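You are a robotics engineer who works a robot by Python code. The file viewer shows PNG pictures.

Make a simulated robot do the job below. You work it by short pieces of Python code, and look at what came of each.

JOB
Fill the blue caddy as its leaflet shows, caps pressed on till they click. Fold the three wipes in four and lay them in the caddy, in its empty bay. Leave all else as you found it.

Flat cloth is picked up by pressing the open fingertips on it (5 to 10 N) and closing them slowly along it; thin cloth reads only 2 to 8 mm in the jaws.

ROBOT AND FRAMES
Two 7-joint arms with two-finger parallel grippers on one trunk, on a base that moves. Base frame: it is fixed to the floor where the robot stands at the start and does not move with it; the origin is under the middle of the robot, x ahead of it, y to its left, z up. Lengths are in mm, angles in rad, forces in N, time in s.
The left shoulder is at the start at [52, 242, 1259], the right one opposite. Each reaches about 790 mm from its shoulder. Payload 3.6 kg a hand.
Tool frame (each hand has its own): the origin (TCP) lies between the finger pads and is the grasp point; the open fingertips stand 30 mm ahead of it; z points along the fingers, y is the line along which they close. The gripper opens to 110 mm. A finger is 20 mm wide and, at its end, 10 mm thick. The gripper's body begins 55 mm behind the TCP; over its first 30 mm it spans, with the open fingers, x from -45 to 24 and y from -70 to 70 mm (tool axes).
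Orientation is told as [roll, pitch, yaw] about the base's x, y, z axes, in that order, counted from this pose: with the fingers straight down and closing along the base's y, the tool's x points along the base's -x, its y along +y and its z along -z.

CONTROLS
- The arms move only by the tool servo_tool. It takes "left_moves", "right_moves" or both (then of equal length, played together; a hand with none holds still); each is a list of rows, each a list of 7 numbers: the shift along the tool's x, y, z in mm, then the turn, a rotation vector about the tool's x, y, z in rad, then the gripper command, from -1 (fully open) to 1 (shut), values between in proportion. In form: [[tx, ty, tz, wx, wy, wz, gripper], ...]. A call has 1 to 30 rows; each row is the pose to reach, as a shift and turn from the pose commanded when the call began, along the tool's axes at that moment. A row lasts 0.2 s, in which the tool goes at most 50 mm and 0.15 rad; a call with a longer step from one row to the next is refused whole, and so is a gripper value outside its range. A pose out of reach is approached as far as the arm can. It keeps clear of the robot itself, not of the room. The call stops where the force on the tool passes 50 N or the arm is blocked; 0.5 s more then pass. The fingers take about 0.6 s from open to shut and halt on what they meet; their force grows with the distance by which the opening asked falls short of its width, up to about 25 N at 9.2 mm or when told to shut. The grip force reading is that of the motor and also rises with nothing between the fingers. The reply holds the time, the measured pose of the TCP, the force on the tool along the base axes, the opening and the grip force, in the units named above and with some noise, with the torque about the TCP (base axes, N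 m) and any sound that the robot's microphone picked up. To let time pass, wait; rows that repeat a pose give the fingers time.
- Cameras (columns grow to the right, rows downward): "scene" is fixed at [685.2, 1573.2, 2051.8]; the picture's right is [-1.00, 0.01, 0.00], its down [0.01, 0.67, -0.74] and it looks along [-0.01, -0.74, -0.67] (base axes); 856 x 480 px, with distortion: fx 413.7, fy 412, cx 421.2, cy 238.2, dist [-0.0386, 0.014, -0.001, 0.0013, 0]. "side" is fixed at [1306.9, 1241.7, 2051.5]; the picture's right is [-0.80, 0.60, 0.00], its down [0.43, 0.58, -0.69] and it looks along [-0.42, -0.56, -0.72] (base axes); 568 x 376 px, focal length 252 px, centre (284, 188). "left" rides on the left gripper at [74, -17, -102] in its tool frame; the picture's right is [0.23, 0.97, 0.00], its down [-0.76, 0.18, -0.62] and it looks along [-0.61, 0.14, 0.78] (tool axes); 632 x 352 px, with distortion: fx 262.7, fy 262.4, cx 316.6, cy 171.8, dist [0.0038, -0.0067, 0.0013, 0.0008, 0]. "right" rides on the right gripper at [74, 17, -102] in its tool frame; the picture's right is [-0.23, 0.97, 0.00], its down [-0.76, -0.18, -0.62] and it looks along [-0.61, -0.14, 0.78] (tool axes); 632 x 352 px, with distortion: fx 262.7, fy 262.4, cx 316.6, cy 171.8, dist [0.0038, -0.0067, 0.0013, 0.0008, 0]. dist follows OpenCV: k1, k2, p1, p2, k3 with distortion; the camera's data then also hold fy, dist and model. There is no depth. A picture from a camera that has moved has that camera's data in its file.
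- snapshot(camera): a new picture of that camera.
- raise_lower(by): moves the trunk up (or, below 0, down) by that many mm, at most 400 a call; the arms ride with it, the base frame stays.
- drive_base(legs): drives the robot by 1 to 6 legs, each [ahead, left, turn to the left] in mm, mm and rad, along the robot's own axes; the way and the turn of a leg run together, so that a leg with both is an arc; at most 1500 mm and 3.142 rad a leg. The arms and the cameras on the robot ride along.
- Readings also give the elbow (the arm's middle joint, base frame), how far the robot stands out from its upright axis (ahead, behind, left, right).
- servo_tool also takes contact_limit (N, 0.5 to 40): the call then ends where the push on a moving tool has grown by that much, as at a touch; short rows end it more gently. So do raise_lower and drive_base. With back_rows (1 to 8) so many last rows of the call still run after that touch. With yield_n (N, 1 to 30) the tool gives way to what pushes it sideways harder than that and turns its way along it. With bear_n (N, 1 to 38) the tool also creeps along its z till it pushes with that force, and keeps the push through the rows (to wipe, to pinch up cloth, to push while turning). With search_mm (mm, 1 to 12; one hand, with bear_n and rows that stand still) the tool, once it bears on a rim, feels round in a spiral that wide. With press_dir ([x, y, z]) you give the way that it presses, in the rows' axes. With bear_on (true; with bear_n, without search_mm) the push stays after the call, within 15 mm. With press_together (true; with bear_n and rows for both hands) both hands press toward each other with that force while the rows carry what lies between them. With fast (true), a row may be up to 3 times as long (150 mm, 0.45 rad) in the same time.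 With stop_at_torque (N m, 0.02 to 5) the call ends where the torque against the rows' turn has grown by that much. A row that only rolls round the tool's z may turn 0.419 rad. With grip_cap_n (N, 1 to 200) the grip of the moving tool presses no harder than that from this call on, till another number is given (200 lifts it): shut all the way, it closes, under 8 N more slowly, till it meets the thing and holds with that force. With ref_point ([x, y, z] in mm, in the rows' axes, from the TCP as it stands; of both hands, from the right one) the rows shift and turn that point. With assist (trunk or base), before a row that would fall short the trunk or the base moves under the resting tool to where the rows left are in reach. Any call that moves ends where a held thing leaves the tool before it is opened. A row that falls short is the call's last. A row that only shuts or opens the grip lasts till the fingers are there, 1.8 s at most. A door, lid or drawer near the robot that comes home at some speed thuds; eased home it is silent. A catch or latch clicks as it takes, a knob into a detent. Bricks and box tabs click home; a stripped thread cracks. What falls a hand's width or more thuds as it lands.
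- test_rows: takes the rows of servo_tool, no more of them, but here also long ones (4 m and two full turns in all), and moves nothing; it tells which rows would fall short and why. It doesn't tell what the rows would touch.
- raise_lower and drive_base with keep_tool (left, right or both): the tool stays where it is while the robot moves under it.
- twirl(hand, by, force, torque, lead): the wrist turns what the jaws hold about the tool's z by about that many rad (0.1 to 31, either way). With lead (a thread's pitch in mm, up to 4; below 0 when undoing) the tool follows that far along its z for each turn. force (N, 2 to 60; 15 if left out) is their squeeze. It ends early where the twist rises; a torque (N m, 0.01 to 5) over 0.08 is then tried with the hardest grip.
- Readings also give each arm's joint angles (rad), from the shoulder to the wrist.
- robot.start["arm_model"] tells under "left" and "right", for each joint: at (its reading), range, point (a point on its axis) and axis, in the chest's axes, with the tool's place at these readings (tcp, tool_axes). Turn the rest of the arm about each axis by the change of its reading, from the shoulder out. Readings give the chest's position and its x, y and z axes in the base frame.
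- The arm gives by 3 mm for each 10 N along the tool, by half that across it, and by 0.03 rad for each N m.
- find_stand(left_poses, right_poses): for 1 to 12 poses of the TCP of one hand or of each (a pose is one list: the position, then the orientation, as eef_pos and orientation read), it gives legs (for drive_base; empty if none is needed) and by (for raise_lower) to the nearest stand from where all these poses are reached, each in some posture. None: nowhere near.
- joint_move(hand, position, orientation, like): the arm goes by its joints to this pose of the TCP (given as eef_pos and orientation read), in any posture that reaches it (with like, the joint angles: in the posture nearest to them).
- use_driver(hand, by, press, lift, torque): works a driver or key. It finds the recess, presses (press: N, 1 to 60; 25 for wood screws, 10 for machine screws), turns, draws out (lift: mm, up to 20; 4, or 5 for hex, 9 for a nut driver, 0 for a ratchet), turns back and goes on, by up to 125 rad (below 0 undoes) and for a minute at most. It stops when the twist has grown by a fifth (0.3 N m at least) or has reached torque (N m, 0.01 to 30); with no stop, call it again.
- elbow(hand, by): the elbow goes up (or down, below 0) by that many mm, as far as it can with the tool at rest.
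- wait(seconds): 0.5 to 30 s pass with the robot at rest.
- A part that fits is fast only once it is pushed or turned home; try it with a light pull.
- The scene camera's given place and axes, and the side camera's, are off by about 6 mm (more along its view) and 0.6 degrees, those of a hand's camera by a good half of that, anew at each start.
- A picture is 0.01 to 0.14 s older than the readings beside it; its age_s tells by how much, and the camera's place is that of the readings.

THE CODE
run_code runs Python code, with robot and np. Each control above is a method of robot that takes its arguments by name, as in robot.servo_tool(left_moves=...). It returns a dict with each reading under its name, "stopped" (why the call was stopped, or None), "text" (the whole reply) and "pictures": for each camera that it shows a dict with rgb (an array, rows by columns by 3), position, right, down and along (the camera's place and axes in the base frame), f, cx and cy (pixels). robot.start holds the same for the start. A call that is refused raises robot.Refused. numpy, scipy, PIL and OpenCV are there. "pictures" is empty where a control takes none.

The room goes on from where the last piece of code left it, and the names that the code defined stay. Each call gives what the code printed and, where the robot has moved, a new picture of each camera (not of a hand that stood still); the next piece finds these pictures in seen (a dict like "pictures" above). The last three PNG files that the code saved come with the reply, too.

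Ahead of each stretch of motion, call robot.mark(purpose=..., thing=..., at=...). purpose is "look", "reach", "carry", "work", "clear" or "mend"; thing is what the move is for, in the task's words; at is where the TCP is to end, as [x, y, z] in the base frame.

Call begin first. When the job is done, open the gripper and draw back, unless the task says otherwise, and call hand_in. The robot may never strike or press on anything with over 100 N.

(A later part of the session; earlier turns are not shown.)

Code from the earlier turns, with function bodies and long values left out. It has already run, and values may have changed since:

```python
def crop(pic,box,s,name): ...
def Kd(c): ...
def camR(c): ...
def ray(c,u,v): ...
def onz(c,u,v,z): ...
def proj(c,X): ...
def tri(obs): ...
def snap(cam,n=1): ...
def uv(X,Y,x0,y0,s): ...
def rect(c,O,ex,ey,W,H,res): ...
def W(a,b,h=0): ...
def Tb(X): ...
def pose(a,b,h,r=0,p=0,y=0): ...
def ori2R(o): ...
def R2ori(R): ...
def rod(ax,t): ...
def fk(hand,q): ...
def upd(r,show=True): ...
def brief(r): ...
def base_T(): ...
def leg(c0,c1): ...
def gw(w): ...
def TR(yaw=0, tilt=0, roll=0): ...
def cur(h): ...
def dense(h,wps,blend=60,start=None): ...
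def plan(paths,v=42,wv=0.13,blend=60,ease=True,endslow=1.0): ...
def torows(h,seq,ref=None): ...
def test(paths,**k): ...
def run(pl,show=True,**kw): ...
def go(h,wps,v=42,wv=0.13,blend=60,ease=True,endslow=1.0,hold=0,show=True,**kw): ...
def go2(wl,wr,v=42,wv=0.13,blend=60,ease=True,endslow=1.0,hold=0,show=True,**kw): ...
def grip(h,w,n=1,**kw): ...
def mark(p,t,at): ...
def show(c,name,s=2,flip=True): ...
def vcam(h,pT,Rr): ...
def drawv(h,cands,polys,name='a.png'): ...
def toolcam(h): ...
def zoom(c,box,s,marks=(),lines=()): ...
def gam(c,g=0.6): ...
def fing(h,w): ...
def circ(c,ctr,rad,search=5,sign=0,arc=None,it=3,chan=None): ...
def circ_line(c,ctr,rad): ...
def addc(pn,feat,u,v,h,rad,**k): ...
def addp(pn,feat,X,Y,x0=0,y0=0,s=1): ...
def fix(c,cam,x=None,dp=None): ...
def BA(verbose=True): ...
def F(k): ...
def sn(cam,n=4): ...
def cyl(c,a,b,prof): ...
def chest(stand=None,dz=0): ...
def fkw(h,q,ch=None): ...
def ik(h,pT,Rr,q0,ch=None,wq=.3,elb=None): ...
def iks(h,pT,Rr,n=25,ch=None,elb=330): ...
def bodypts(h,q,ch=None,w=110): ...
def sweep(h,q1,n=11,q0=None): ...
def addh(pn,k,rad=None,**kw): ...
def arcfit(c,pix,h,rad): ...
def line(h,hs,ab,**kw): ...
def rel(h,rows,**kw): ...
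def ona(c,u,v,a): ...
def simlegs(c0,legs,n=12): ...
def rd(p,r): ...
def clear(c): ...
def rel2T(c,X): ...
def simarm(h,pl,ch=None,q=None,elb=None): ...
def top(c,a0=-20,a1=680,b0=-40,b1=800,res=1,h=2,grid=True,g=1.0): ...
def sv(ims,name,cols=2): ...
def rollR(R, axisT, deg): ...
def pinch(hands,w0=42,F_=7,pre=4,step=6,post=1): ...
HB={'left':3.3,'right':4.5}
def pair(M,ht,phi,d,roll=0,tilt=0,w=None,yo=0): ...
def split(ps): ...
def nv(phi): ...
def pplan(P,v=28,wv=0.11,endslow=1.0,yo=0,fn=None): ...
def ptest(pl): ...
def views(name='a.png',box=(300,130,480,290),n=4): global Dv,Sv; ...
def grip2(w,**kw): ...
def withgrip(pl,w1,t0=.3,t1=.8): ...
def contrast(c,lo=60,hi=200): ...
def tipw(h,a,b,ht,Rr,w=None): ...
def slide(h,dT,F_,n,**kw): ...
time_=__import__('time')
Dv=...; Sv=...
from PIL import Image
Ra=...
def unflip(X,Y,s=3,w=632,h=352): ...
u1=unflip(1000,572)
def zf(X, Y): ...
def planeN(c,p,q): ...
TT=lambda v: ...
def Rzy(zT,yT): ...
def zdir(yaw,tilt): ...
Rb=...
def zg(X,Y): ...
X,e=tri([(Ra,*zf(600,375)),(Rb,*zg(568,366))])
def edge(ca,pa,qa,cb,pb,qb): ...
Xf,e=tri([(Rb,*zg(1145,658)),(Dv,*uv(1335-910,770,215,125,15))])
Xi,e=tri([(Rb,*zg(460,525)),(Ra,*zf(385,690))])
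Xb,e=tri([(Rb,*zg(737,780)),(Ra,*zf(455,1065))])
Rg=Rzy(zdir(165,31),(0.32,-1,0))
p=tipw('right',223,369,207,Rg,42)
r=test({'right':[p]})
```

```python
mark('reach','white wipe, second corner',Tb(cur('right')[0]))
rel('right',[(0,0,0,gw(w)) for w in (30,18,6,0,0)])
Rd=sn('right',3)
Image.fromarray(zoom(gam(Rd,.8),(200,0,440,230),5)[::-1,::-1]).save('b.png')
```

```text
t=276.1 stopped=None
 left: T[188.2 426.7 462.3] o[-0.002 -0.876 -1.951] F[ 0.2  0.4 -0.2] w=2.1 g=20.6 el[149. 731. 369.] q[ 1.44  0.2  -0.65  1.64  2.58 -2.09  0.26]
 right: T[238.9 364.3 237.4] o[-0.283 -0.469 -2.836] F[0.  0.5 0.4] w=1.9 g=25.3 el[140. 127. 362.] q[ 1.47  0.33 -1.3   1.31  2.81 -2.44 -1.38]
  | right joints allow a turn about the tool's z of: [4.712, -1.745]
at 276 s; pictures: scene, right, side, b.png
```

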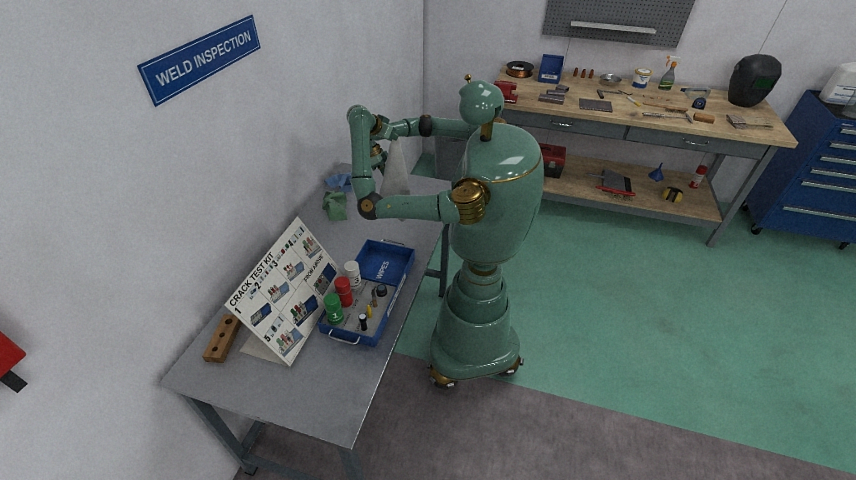

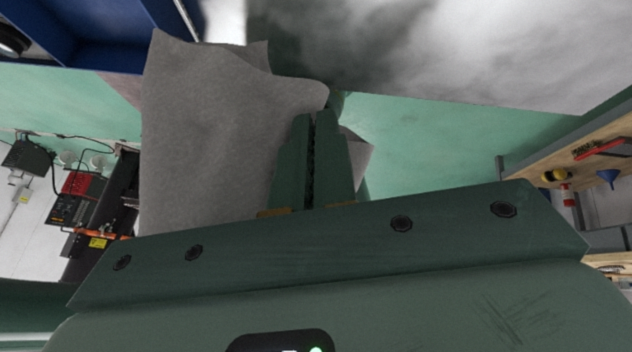

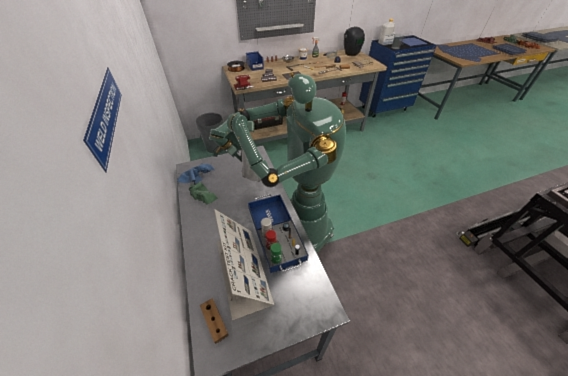

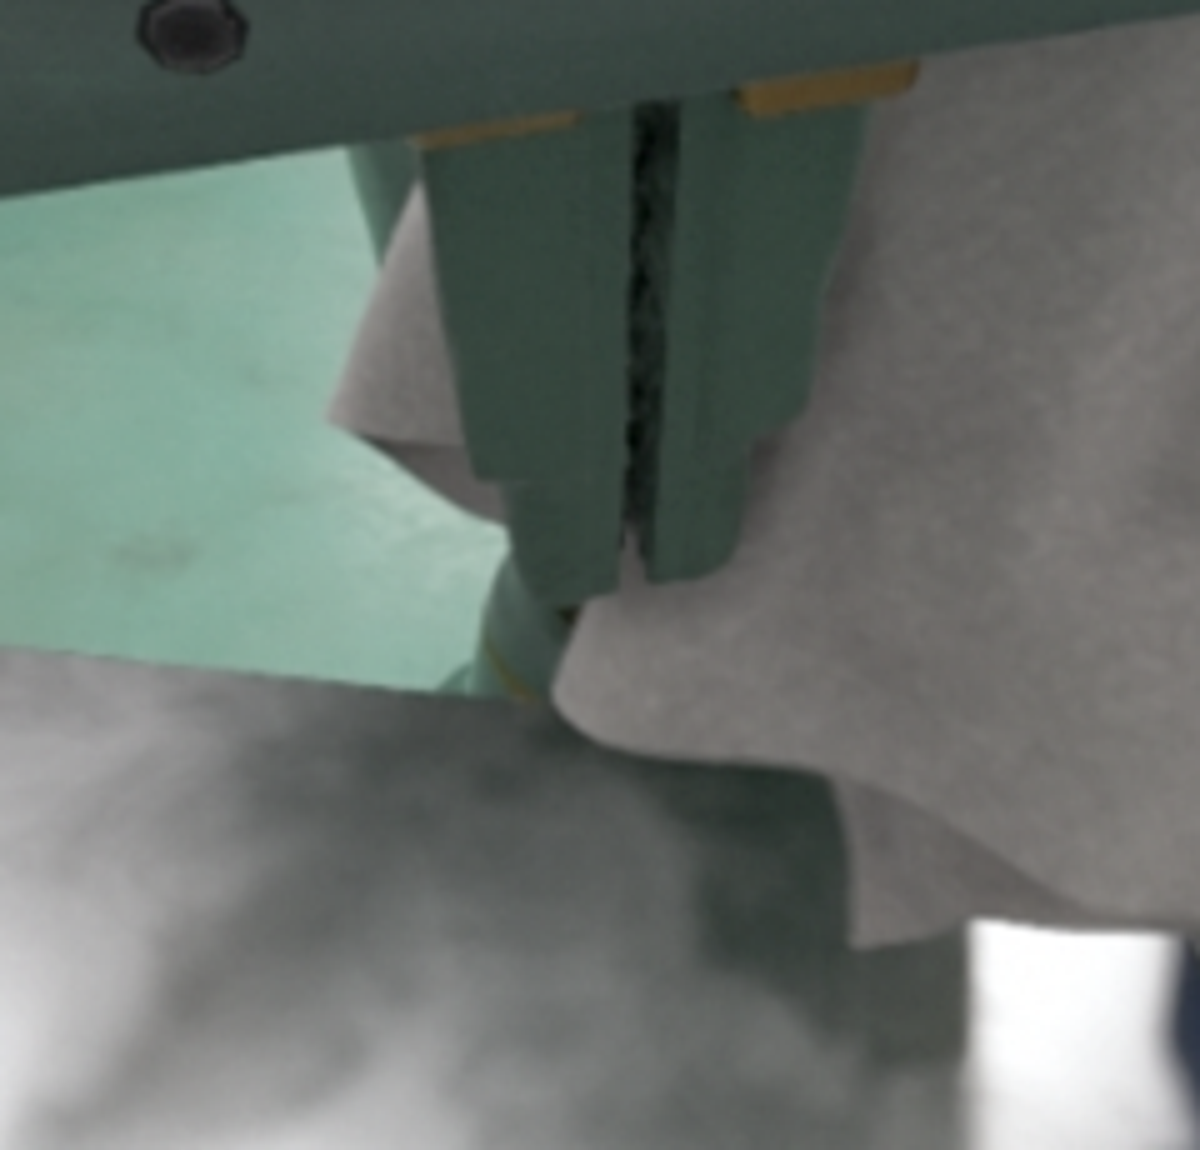

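```python
def pair2(x):
    M=x[:2];return [pair(M,x[2],x[3],x[4],x[5],x[6])[0],pair(M,x[2],x[3],x[4],x[5],x[7])[1]]
def tipof(h,p=None,Rr=None):
    if p is None: p,Rr=cur(h)
    return Tb(p+30*Rr[:,2])-[0,0,HB[h]]
def seps(pl): return np.array([np.linalg.norm(tipof('left',a[0],a[1])-tipof('right',b[0],b[1])) for a,b in zip(pl['left'],pl['right'])]).round()
C=np.array([228,312.]);n_=nv(42)
print(tipof('left'),tipof('right'))
w1l=tipw('left',195,425,432,TR(-100,42));w1r=tipw('right',240,278,250,TR(140,12))
w2=pair2([235,335,355,8,121,8,25,-5]);w2[0]=tipw('left',250,455,378,TR(-100,26));w2[1]=tipw('right',225,222,318,TR(92,-5))
Mh=C+85*n_
w3=pair2([*Mh,325,42,122,28,10,-10])
pl=plan({'left':[w1l,w2[0],w3[0]],'right':[w1r,w2[1],w3[1]]},v=32,wv=.125,endslow=1.6)
print(seps(pl));ptest(pl)
```

```text
[179.58880472 405.33757427 439.79316859] [223.97886799 368.33031648 207.20386088]
[238. 235. 232. 231. 231. 230. 229. 228. 227. 226. 225. 225. 226. 228.
 230. 233. 232. 231. 229. 229. 231. 235. 239. 242. 244.]
25 rows: every row is in reach
at 277 s; pictures: scene, side
```

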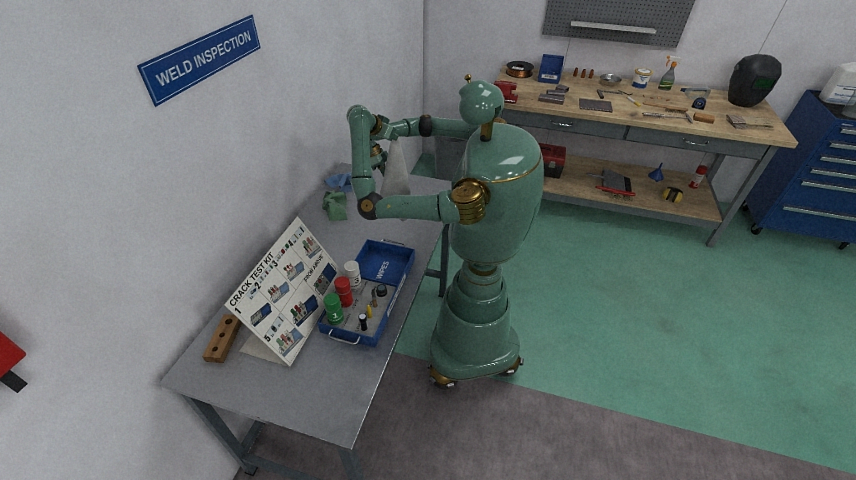

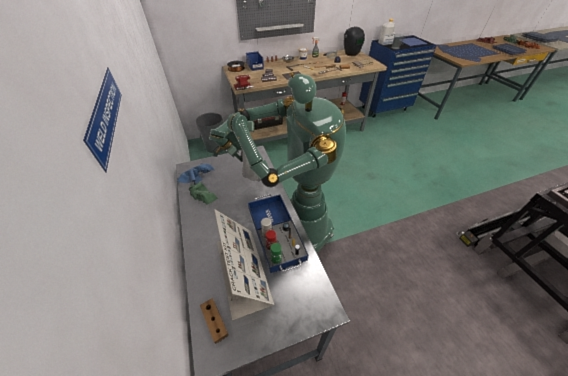

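```python
mark('work','white wipe, spread by two corners',w3[1][0])
run(pl);time_.sleep(1.2)
La=sn('left',3);Ra=sn('right',3);views('a.png',(310,100,450,250))
sv([gam(La,.8)['rgb'][::-1,::-1],gam(Ra,.8)['rgb'][::-1,::-1]],'b.png',1)
Image.open('b.png').resize((1264,1408),Image.LANCZOS).save('b.png')
```

```text
t=282.5 stopped=None
 left: T[364.7 356.9 355.3] o[ 0.494 -0.148 -2.39 ] F[-2.  -1.3  0.3] w=2.1 g=20.0 el[142. 610. 368.] q[ 1.44 -0.19 -0.63  1.04  1.58 -2.1  -0.74]
 right: T[202.  177.7 355.4] o[-0.497  0.153  0.753] F[ 3.4  0.5 -0.8] w=1.9 g=25.1 el[ 30.   5. 561.] q[ 2.38  0.77 -2.03  2.13  2.4  -2.15  1.16]
  | left joints allow a turn about the tool's z of: [2.094, -3.665]
  | right joints allow a turn about the tool's z of: [2.269, -4.712]
at 283 s; pictures: scene, right, left, side, a.png, b.png
```

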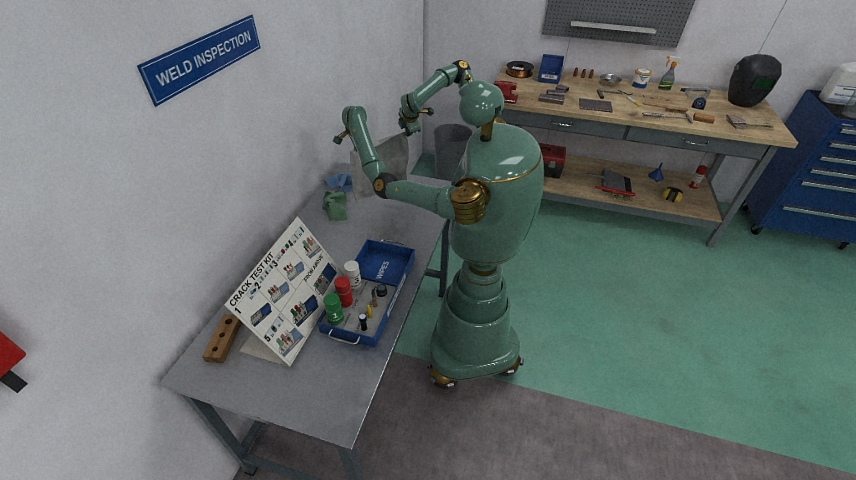

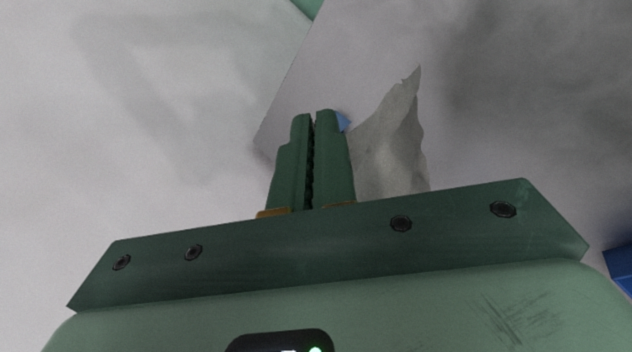

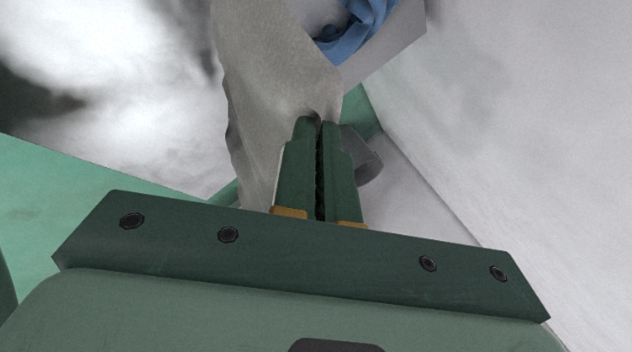

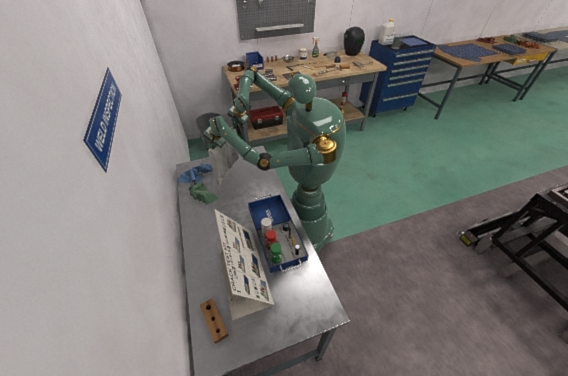

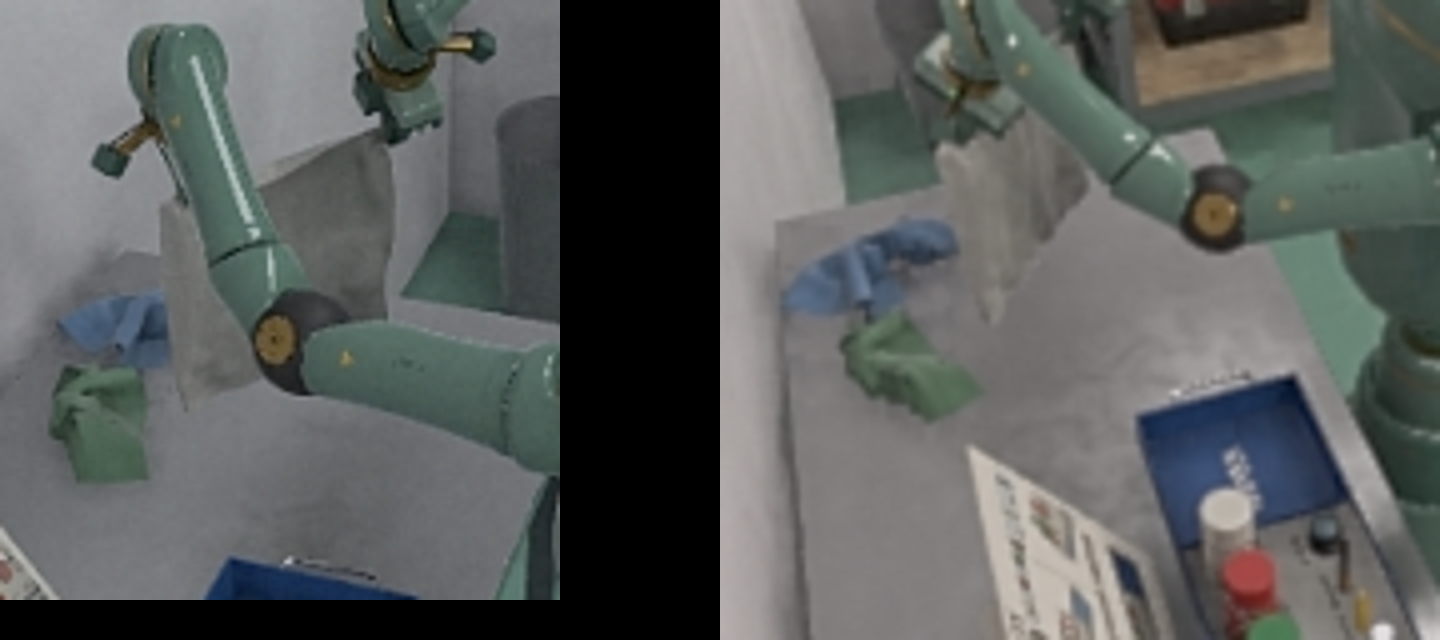

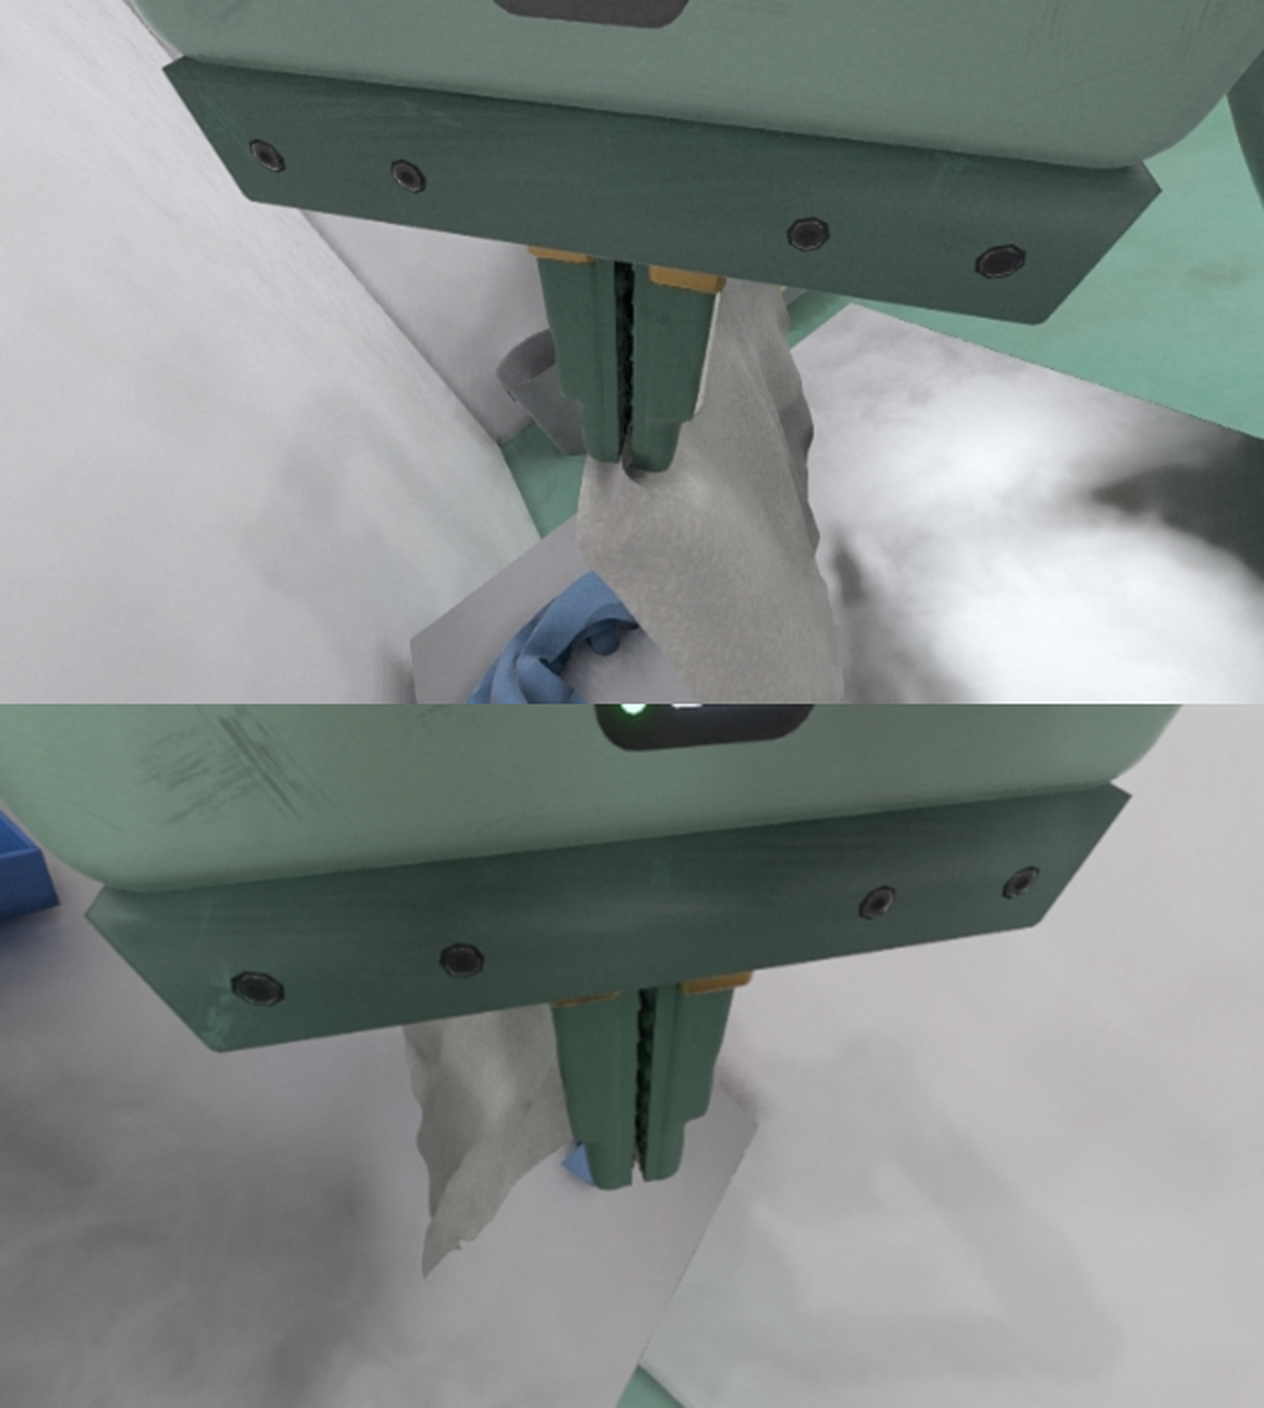

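```python
im1=zoom(contrast(Sv,60,190),(340,120,420,210),11);im2=zoom(contrast(Dv,60,190),(200,130,250,192),16)
sv([im1,im2],'a.png')
u_=np.array([np.sin(np.radians(42)),np.cos(np.radians(42))])
def nu(X,C0=None):
    C0=C if C0 is None else C0;X=np.array(X,float);return np.array([(X[:2]-C0)@n_,(X[:2]-C0)@u_,X[2]]).round(0)
sz=lambda X,Y:uv(X,Y,310,100,4);dz=lambda X,Y:uv(X-720,Y,165,120,5)
for nm,obs in [('TL',[(Sv,*sz(160,203)),(Dv,*dz(935,150))]),('BL',[(Sv,*sz(186,410)),(Dv,*dz(992,322))]),('BR',[(Ra,*unflip(425,1275-704,2)),(Dv,*dz(1090,182))])]:
    X,e=tri(obs);print(nm,Tb(X).round(),nu(Tb(X)),np.round(e,1))
print(nu(tipof('left')),nu(tipof('right')))
```

```text
TL [404. 346. 319.] [108. 143. 319.] [2.9 2.9]
BL [392. 371.  67.] [ 82. 154.  67.] [0. 0.]
BR [218. 179.  99.] [  81. -106.   99.] [1.1 1.1]
[ 85. 120. 326.] [  84. -122.  325.]
at 283 s; pictures: a.png
```

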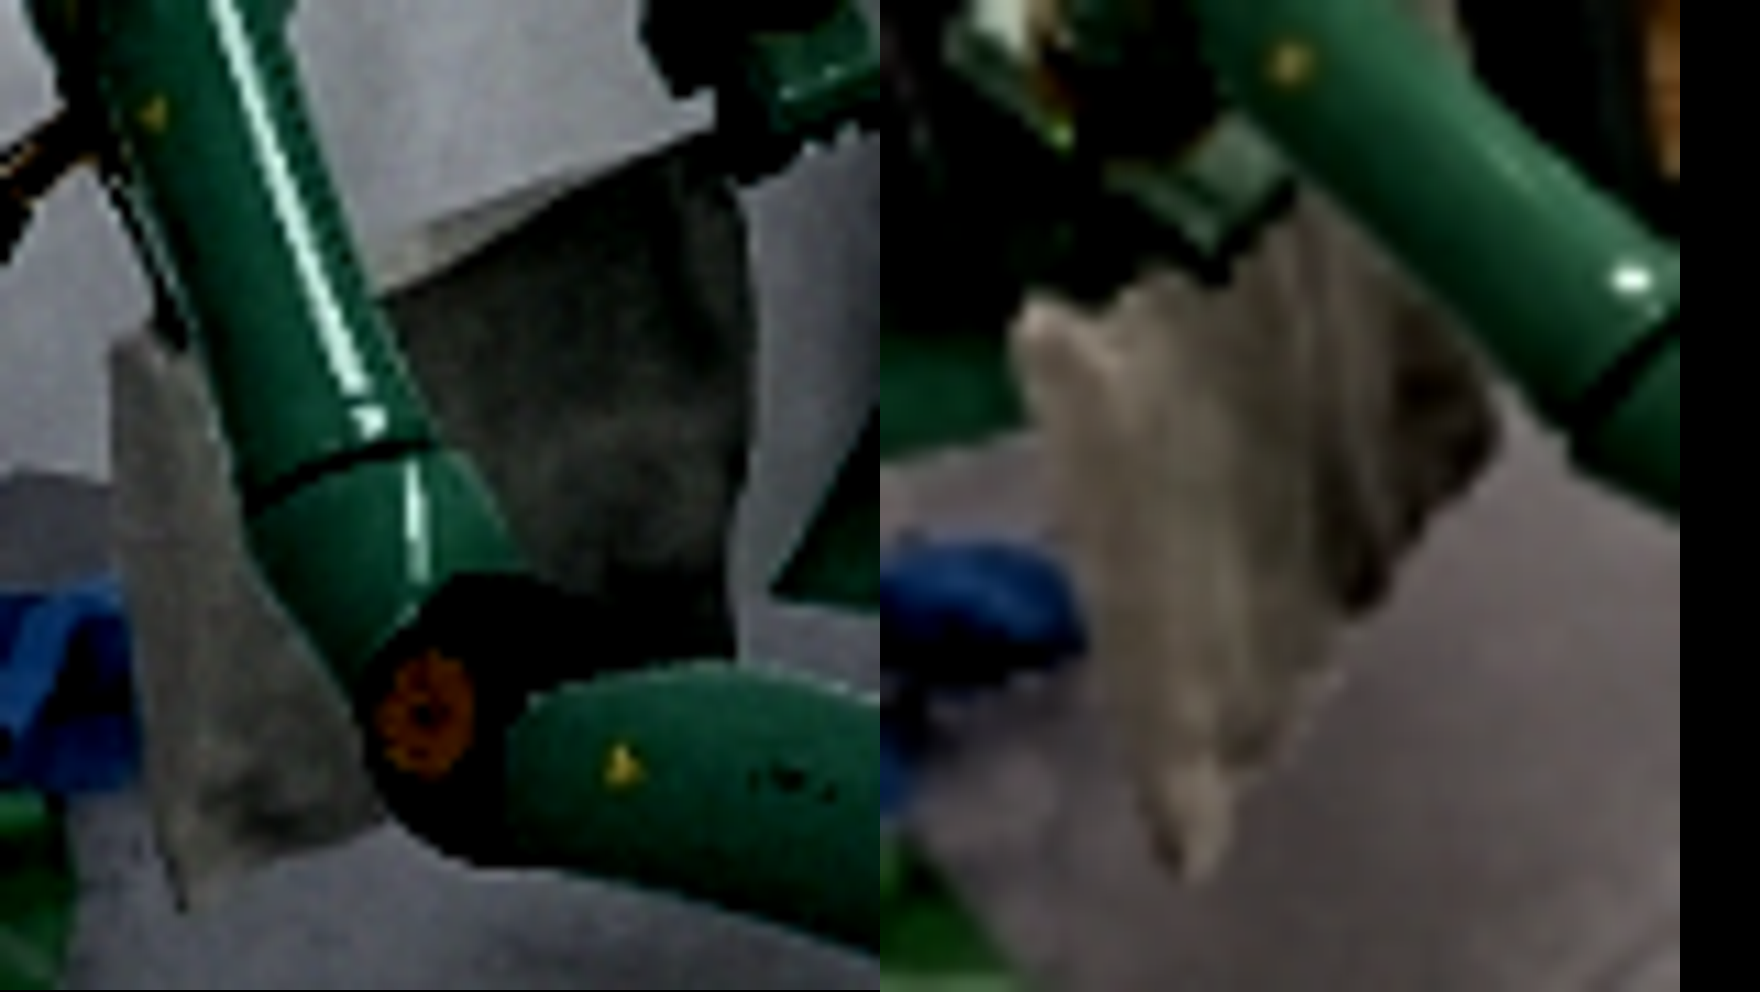

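```python
def pair3(x):
    # Ma,Mb,ht,phi,d,roll,tiltL,tiltR,yoL,yoR,dht(left-right)
    M=x[:2]
    return [pair(M,x[2]+x[10]/2,x[3],x[4],x[5],x[6],yo=x[8])[0],pair(M,x[2]-x[10]/2,x[3],x[4],x[5],x[7],yo=x[9])[1]]
C1=np.array([215,320.]);n1_=nv(12)
P=[[*Mh,325,42,122,28,10,-10,0,0,0],
   [*(C1+160*n1_+[0,-10]),285,18,120,30,8,-8,0,-15,0],
   [*(C1+160*n1_),250,12,120,28,6,-6,0,-25,0],
   [*(C1+100*n1_),200,12,120,24,5,-3,0,-42,0],
   [*(C1+0*n1_),112,12,120,16,3,0,0,-66,0],
   [*(C1-85*n1_),40,12,120,10,2,0,0,-82,0],
   [*(C1-122*n1_),13,12,120,8,2,0,0,-86,0]]
pl=pplan(P,v=26,wv=.12,fn=pair3)
if ptest(pl):
    mark('work','white wipe, lay out flat',Tb(pl['right'][-1][0]))
    run(pl)
    La=sn('left',3);Ra=sn('right',3);views('a.png',(310,130,470,270))
    sv([top(Sv,-20,480,80,580,.6),top(Dv,-20,480,80,580,.6)],'c.png')
```

```text
23 rows: every row is in reach
t=288.5 stopped=None
 left: T[115.3 461.9  47.7] o[ 0.14  -0.053 -1.788] F[ -1.5 -11.8   1.7] w=2.1 g=20.9 el[ -1. 736. 144.] q[ 0.58  0.24 -1.09  2.02  1.38 -2.38  0.36]
 right: T[ 65.3 232.6  48.5] o[-0.004 -0.136 -0.132] F[ 2.1 12.  -1.4] w=2.1 g=25.1 el[ 28. -35. 336.] q[ 1.34  0.95 -2.01  2.42  1.22 -1.57  2.24]
  | left joints allow a turn about the tool's z of: [3.491, -2.443]
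  | right joints allow a turn about the tool's z of: [0.698, -5.411]
at 289 s; pictures: scene, right, left, side, a.png, c.png
```

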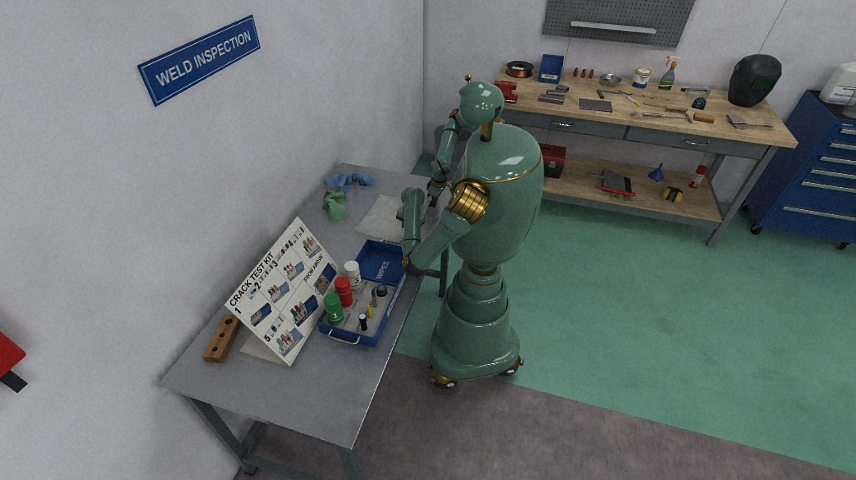

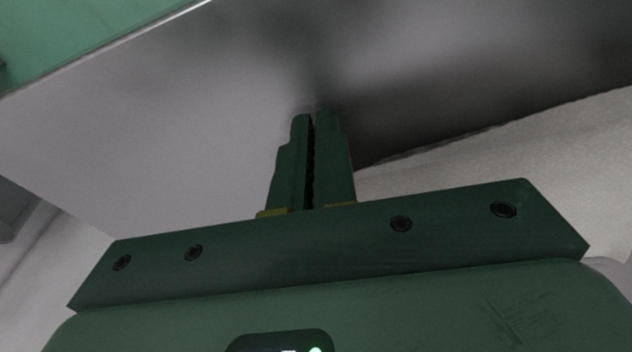

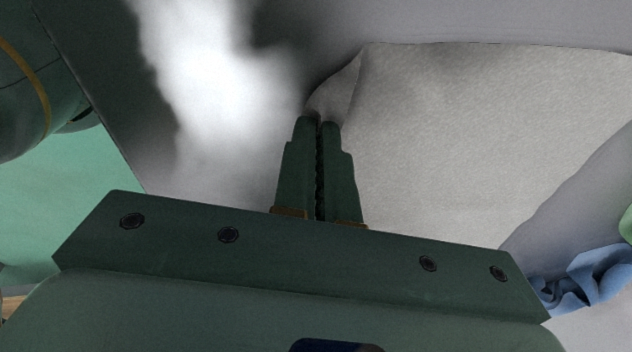

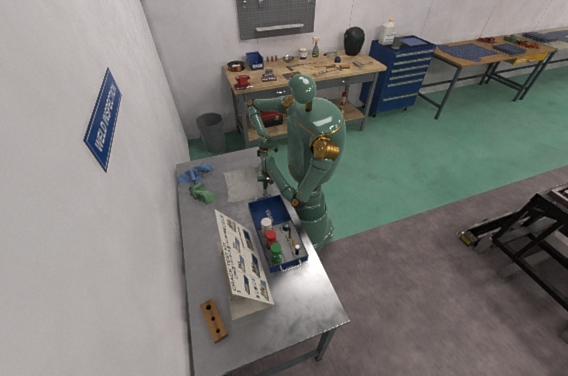

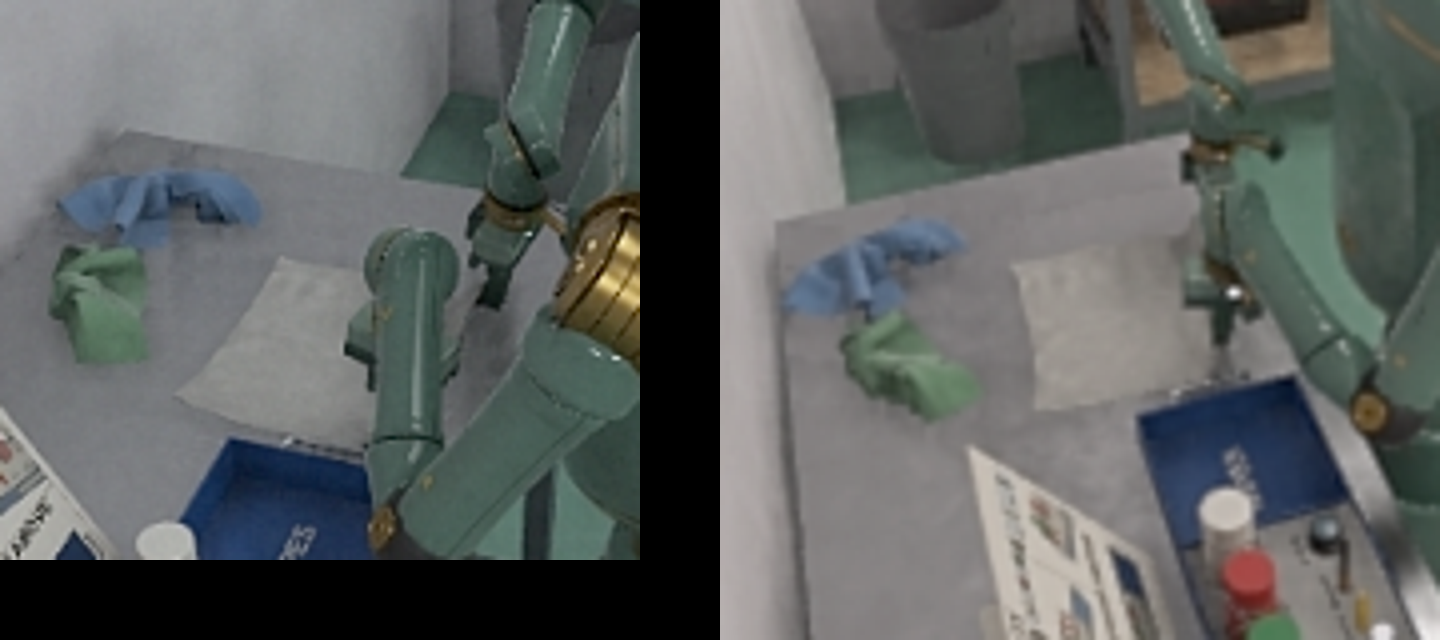

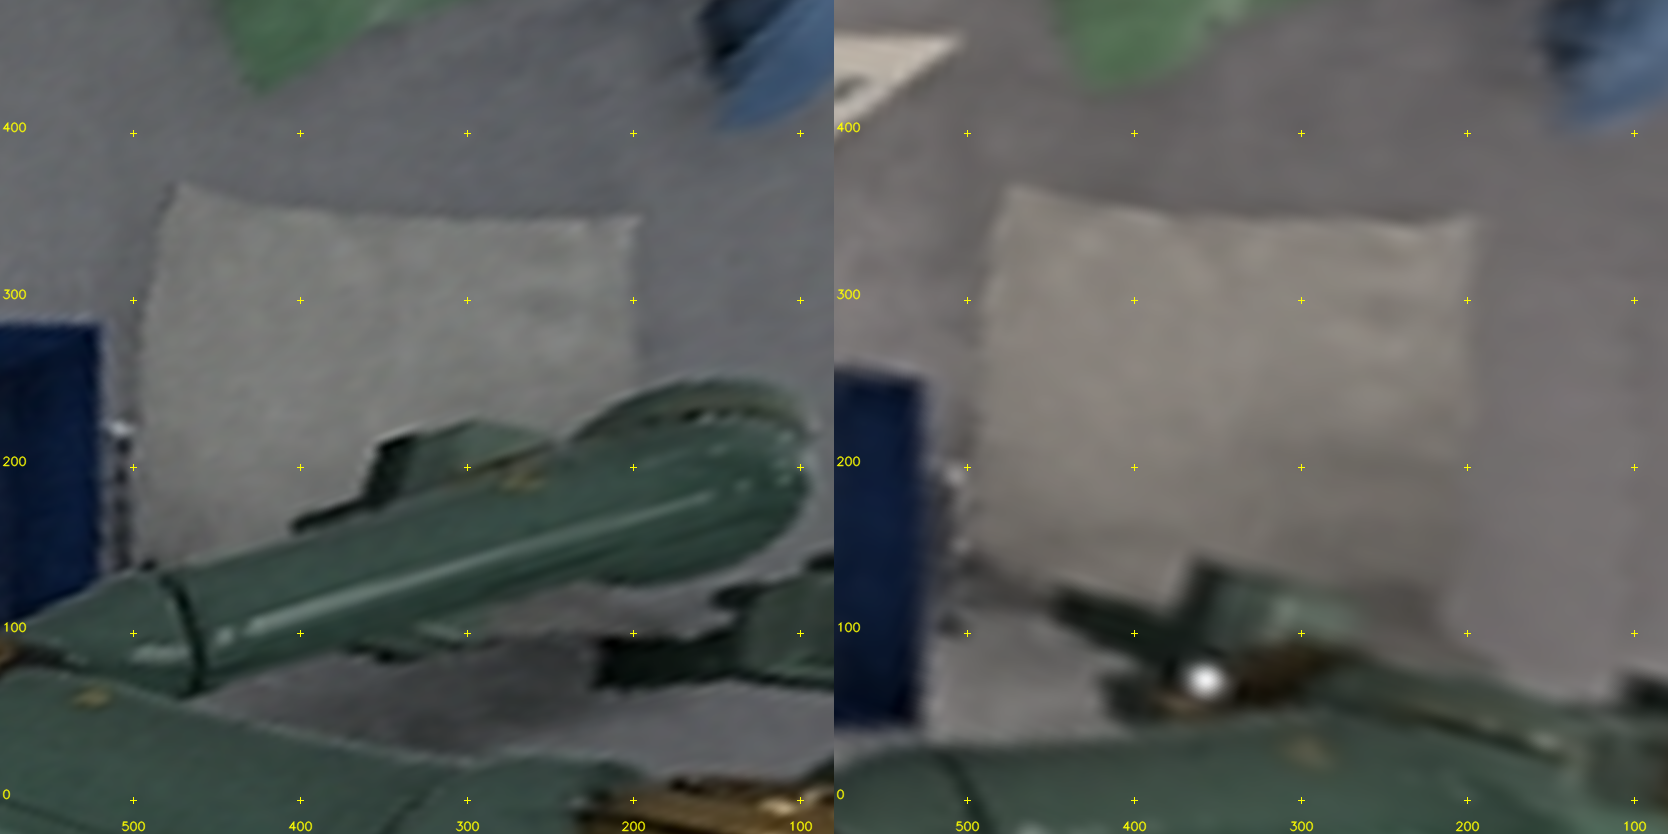

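```python
Pend=list(P[-1]);P2=list(Pend);P2[4]=115
pl=pplan([Pend,P2],v=10,fn=pair3)
mark('clear','white wipe',Tb(pl['right'][-1][0]))
for h in pl: pl[h]=pl[h][-1:]+[(pl[h][-1][0],pl[h][-1][1],gw(22))]*3
run(pl)
lt=tipof('left');rt=tipof('right')
wl=[tipw('left',lt[0]-3,lt[1]+2,50,cur('left')[1],26),tipw('left',215,478,75,TR(-95,3),42)]
wr=[tipw('right',rt[0]-6,rt[1]-4,50,cur('right')[1],26),tipw('right',195,215,75,TR(85,3),42)]
pl=plan({'left':wl,'right':wr},v=30,wv=.14,blend=30)
simarm('left',{'left':pl['left'][::4]})
ptest(pl)
```

```text
t=290.1 stopped=None
 left: T[117.4 463.7  44.3] o[ 0.141 -0.021 -1.788] F[0.3 0.5 0.1] w=22.1 g=0.0 el[  1. 733. 144.] q[ 0.58  0.23 -1.1   2.    1.38 -2.4   0.37]
 right: T[ 68.4 230.7  46.9] o[-0.016 -0.141 -0.146] F[ 0.6 -0.3 -0.1] w=22.1 g=0.1 el[ 29. -34. 335.] q[ 1.34  0.94 -2.01  2.41  1.23 -1.58  2.26]
  | left joints allow a turn about the tool's z of: [3.491, -2.269]
  | right joints allow a turn about the tool's z of: [0.698, -5.411]
[116. 464.  59.] 0.0 el [ 10. 734. 150.] wr [ 91. 474. 247.] [ 0.62  0.24 -1.11  2.03  1.46 -2.46  0.45]
[141. 469.  90.] 0.0 el [ 45. 739. 177.] wr [122. 479. 278.] [ 0.76  0.25 -1.1   2.    1.68 -2.5   0.56]
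[173. 474.  98.] 0.0 el [ 59. 735. 189.] wr [163. 483. 287.] [ 0.81  0.23 -1.03  1.89  1.75 -2.49  0.51]
[206. 478. 106.] 0.0 el [ 73. 728. 202.] wr [205. 488. 296.] [ 0.87  0.21 -0.98  1.75  1.8  -2.48  0.45]
15 rows: every row is in reach
at 290 s; pictures: scene, right, left, side
```

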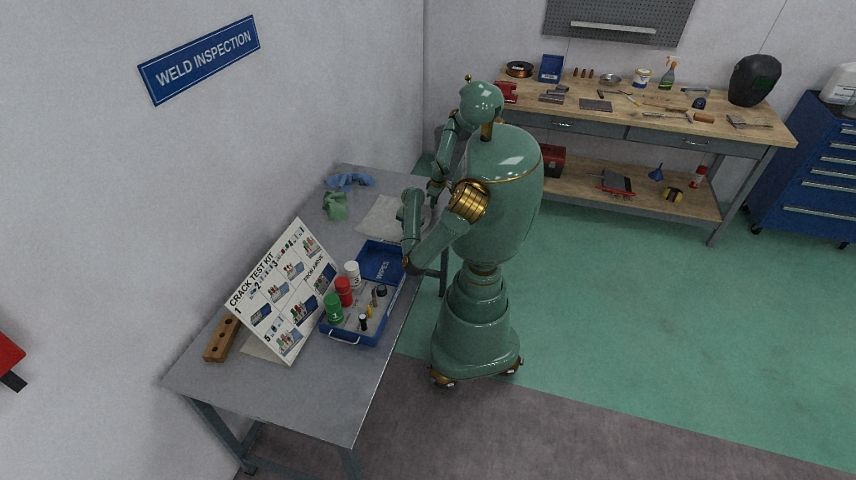

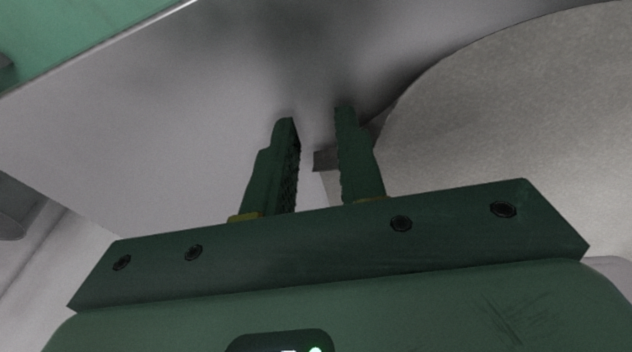

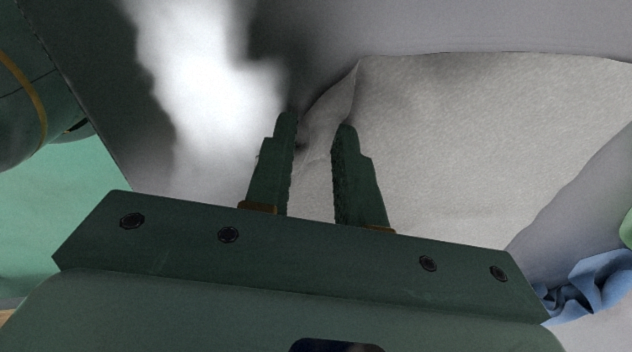

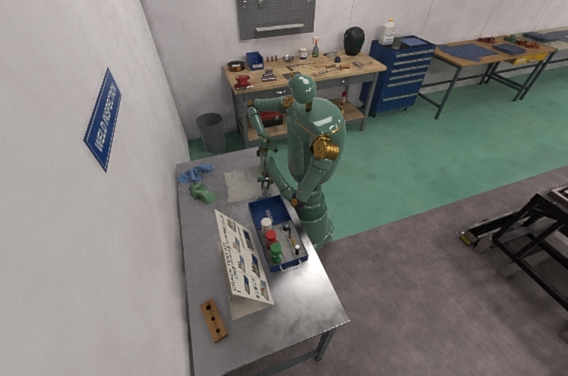

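```python
mark('reach','white wipe, side edges',Tb(pl['right'][-1][0]))
run(pl)
La=sn('left',3);Ra=sn('right',3);views('a.png',(310,130,470,270))
sv([top(Sv,-20,420,130,570,.55),top(Dv,-20,420,130,570,.55)],'c.png')
sv([gam(La,.8)['rgb'][::-1,::-1],gam(Ra,.8)['rgb'][::-1,::-1]],'b.png',1)
Image.open('b.png').resize((1264,1408),Image.LANCZOS).save('b.png')
```

```text
t=293.6 stopped=None
 left: T[215.7 478.9 107.8] o[ 1.000e-03 -4.700e-02 -1.657e+00] F[0.3 0.7 0.4] w=41.4 g=0.0 el[ 81. 729. 211.] q[ 0.92  0.22 -1.    1.71  1.81 -2.44  0.43]
 right: T[195.3 212.6 109.6] o[-0.002 -0.056  1.484] F[ 0.1 -0.2  0.2] w=40.9 g=0.1 el[ 46. -31. 387.] q[ 1.59  0.93 -1.85  2.02  1.82 -1.46  0.04]
  | left joints allow a turn about the tool's z of: [3.491, -2.618]
  | right joints allow a turn about the tool's z of: [2.967, -3.142]
at 294 s; pictures: scene, right, left, side, a.png, c.png, b.png
```

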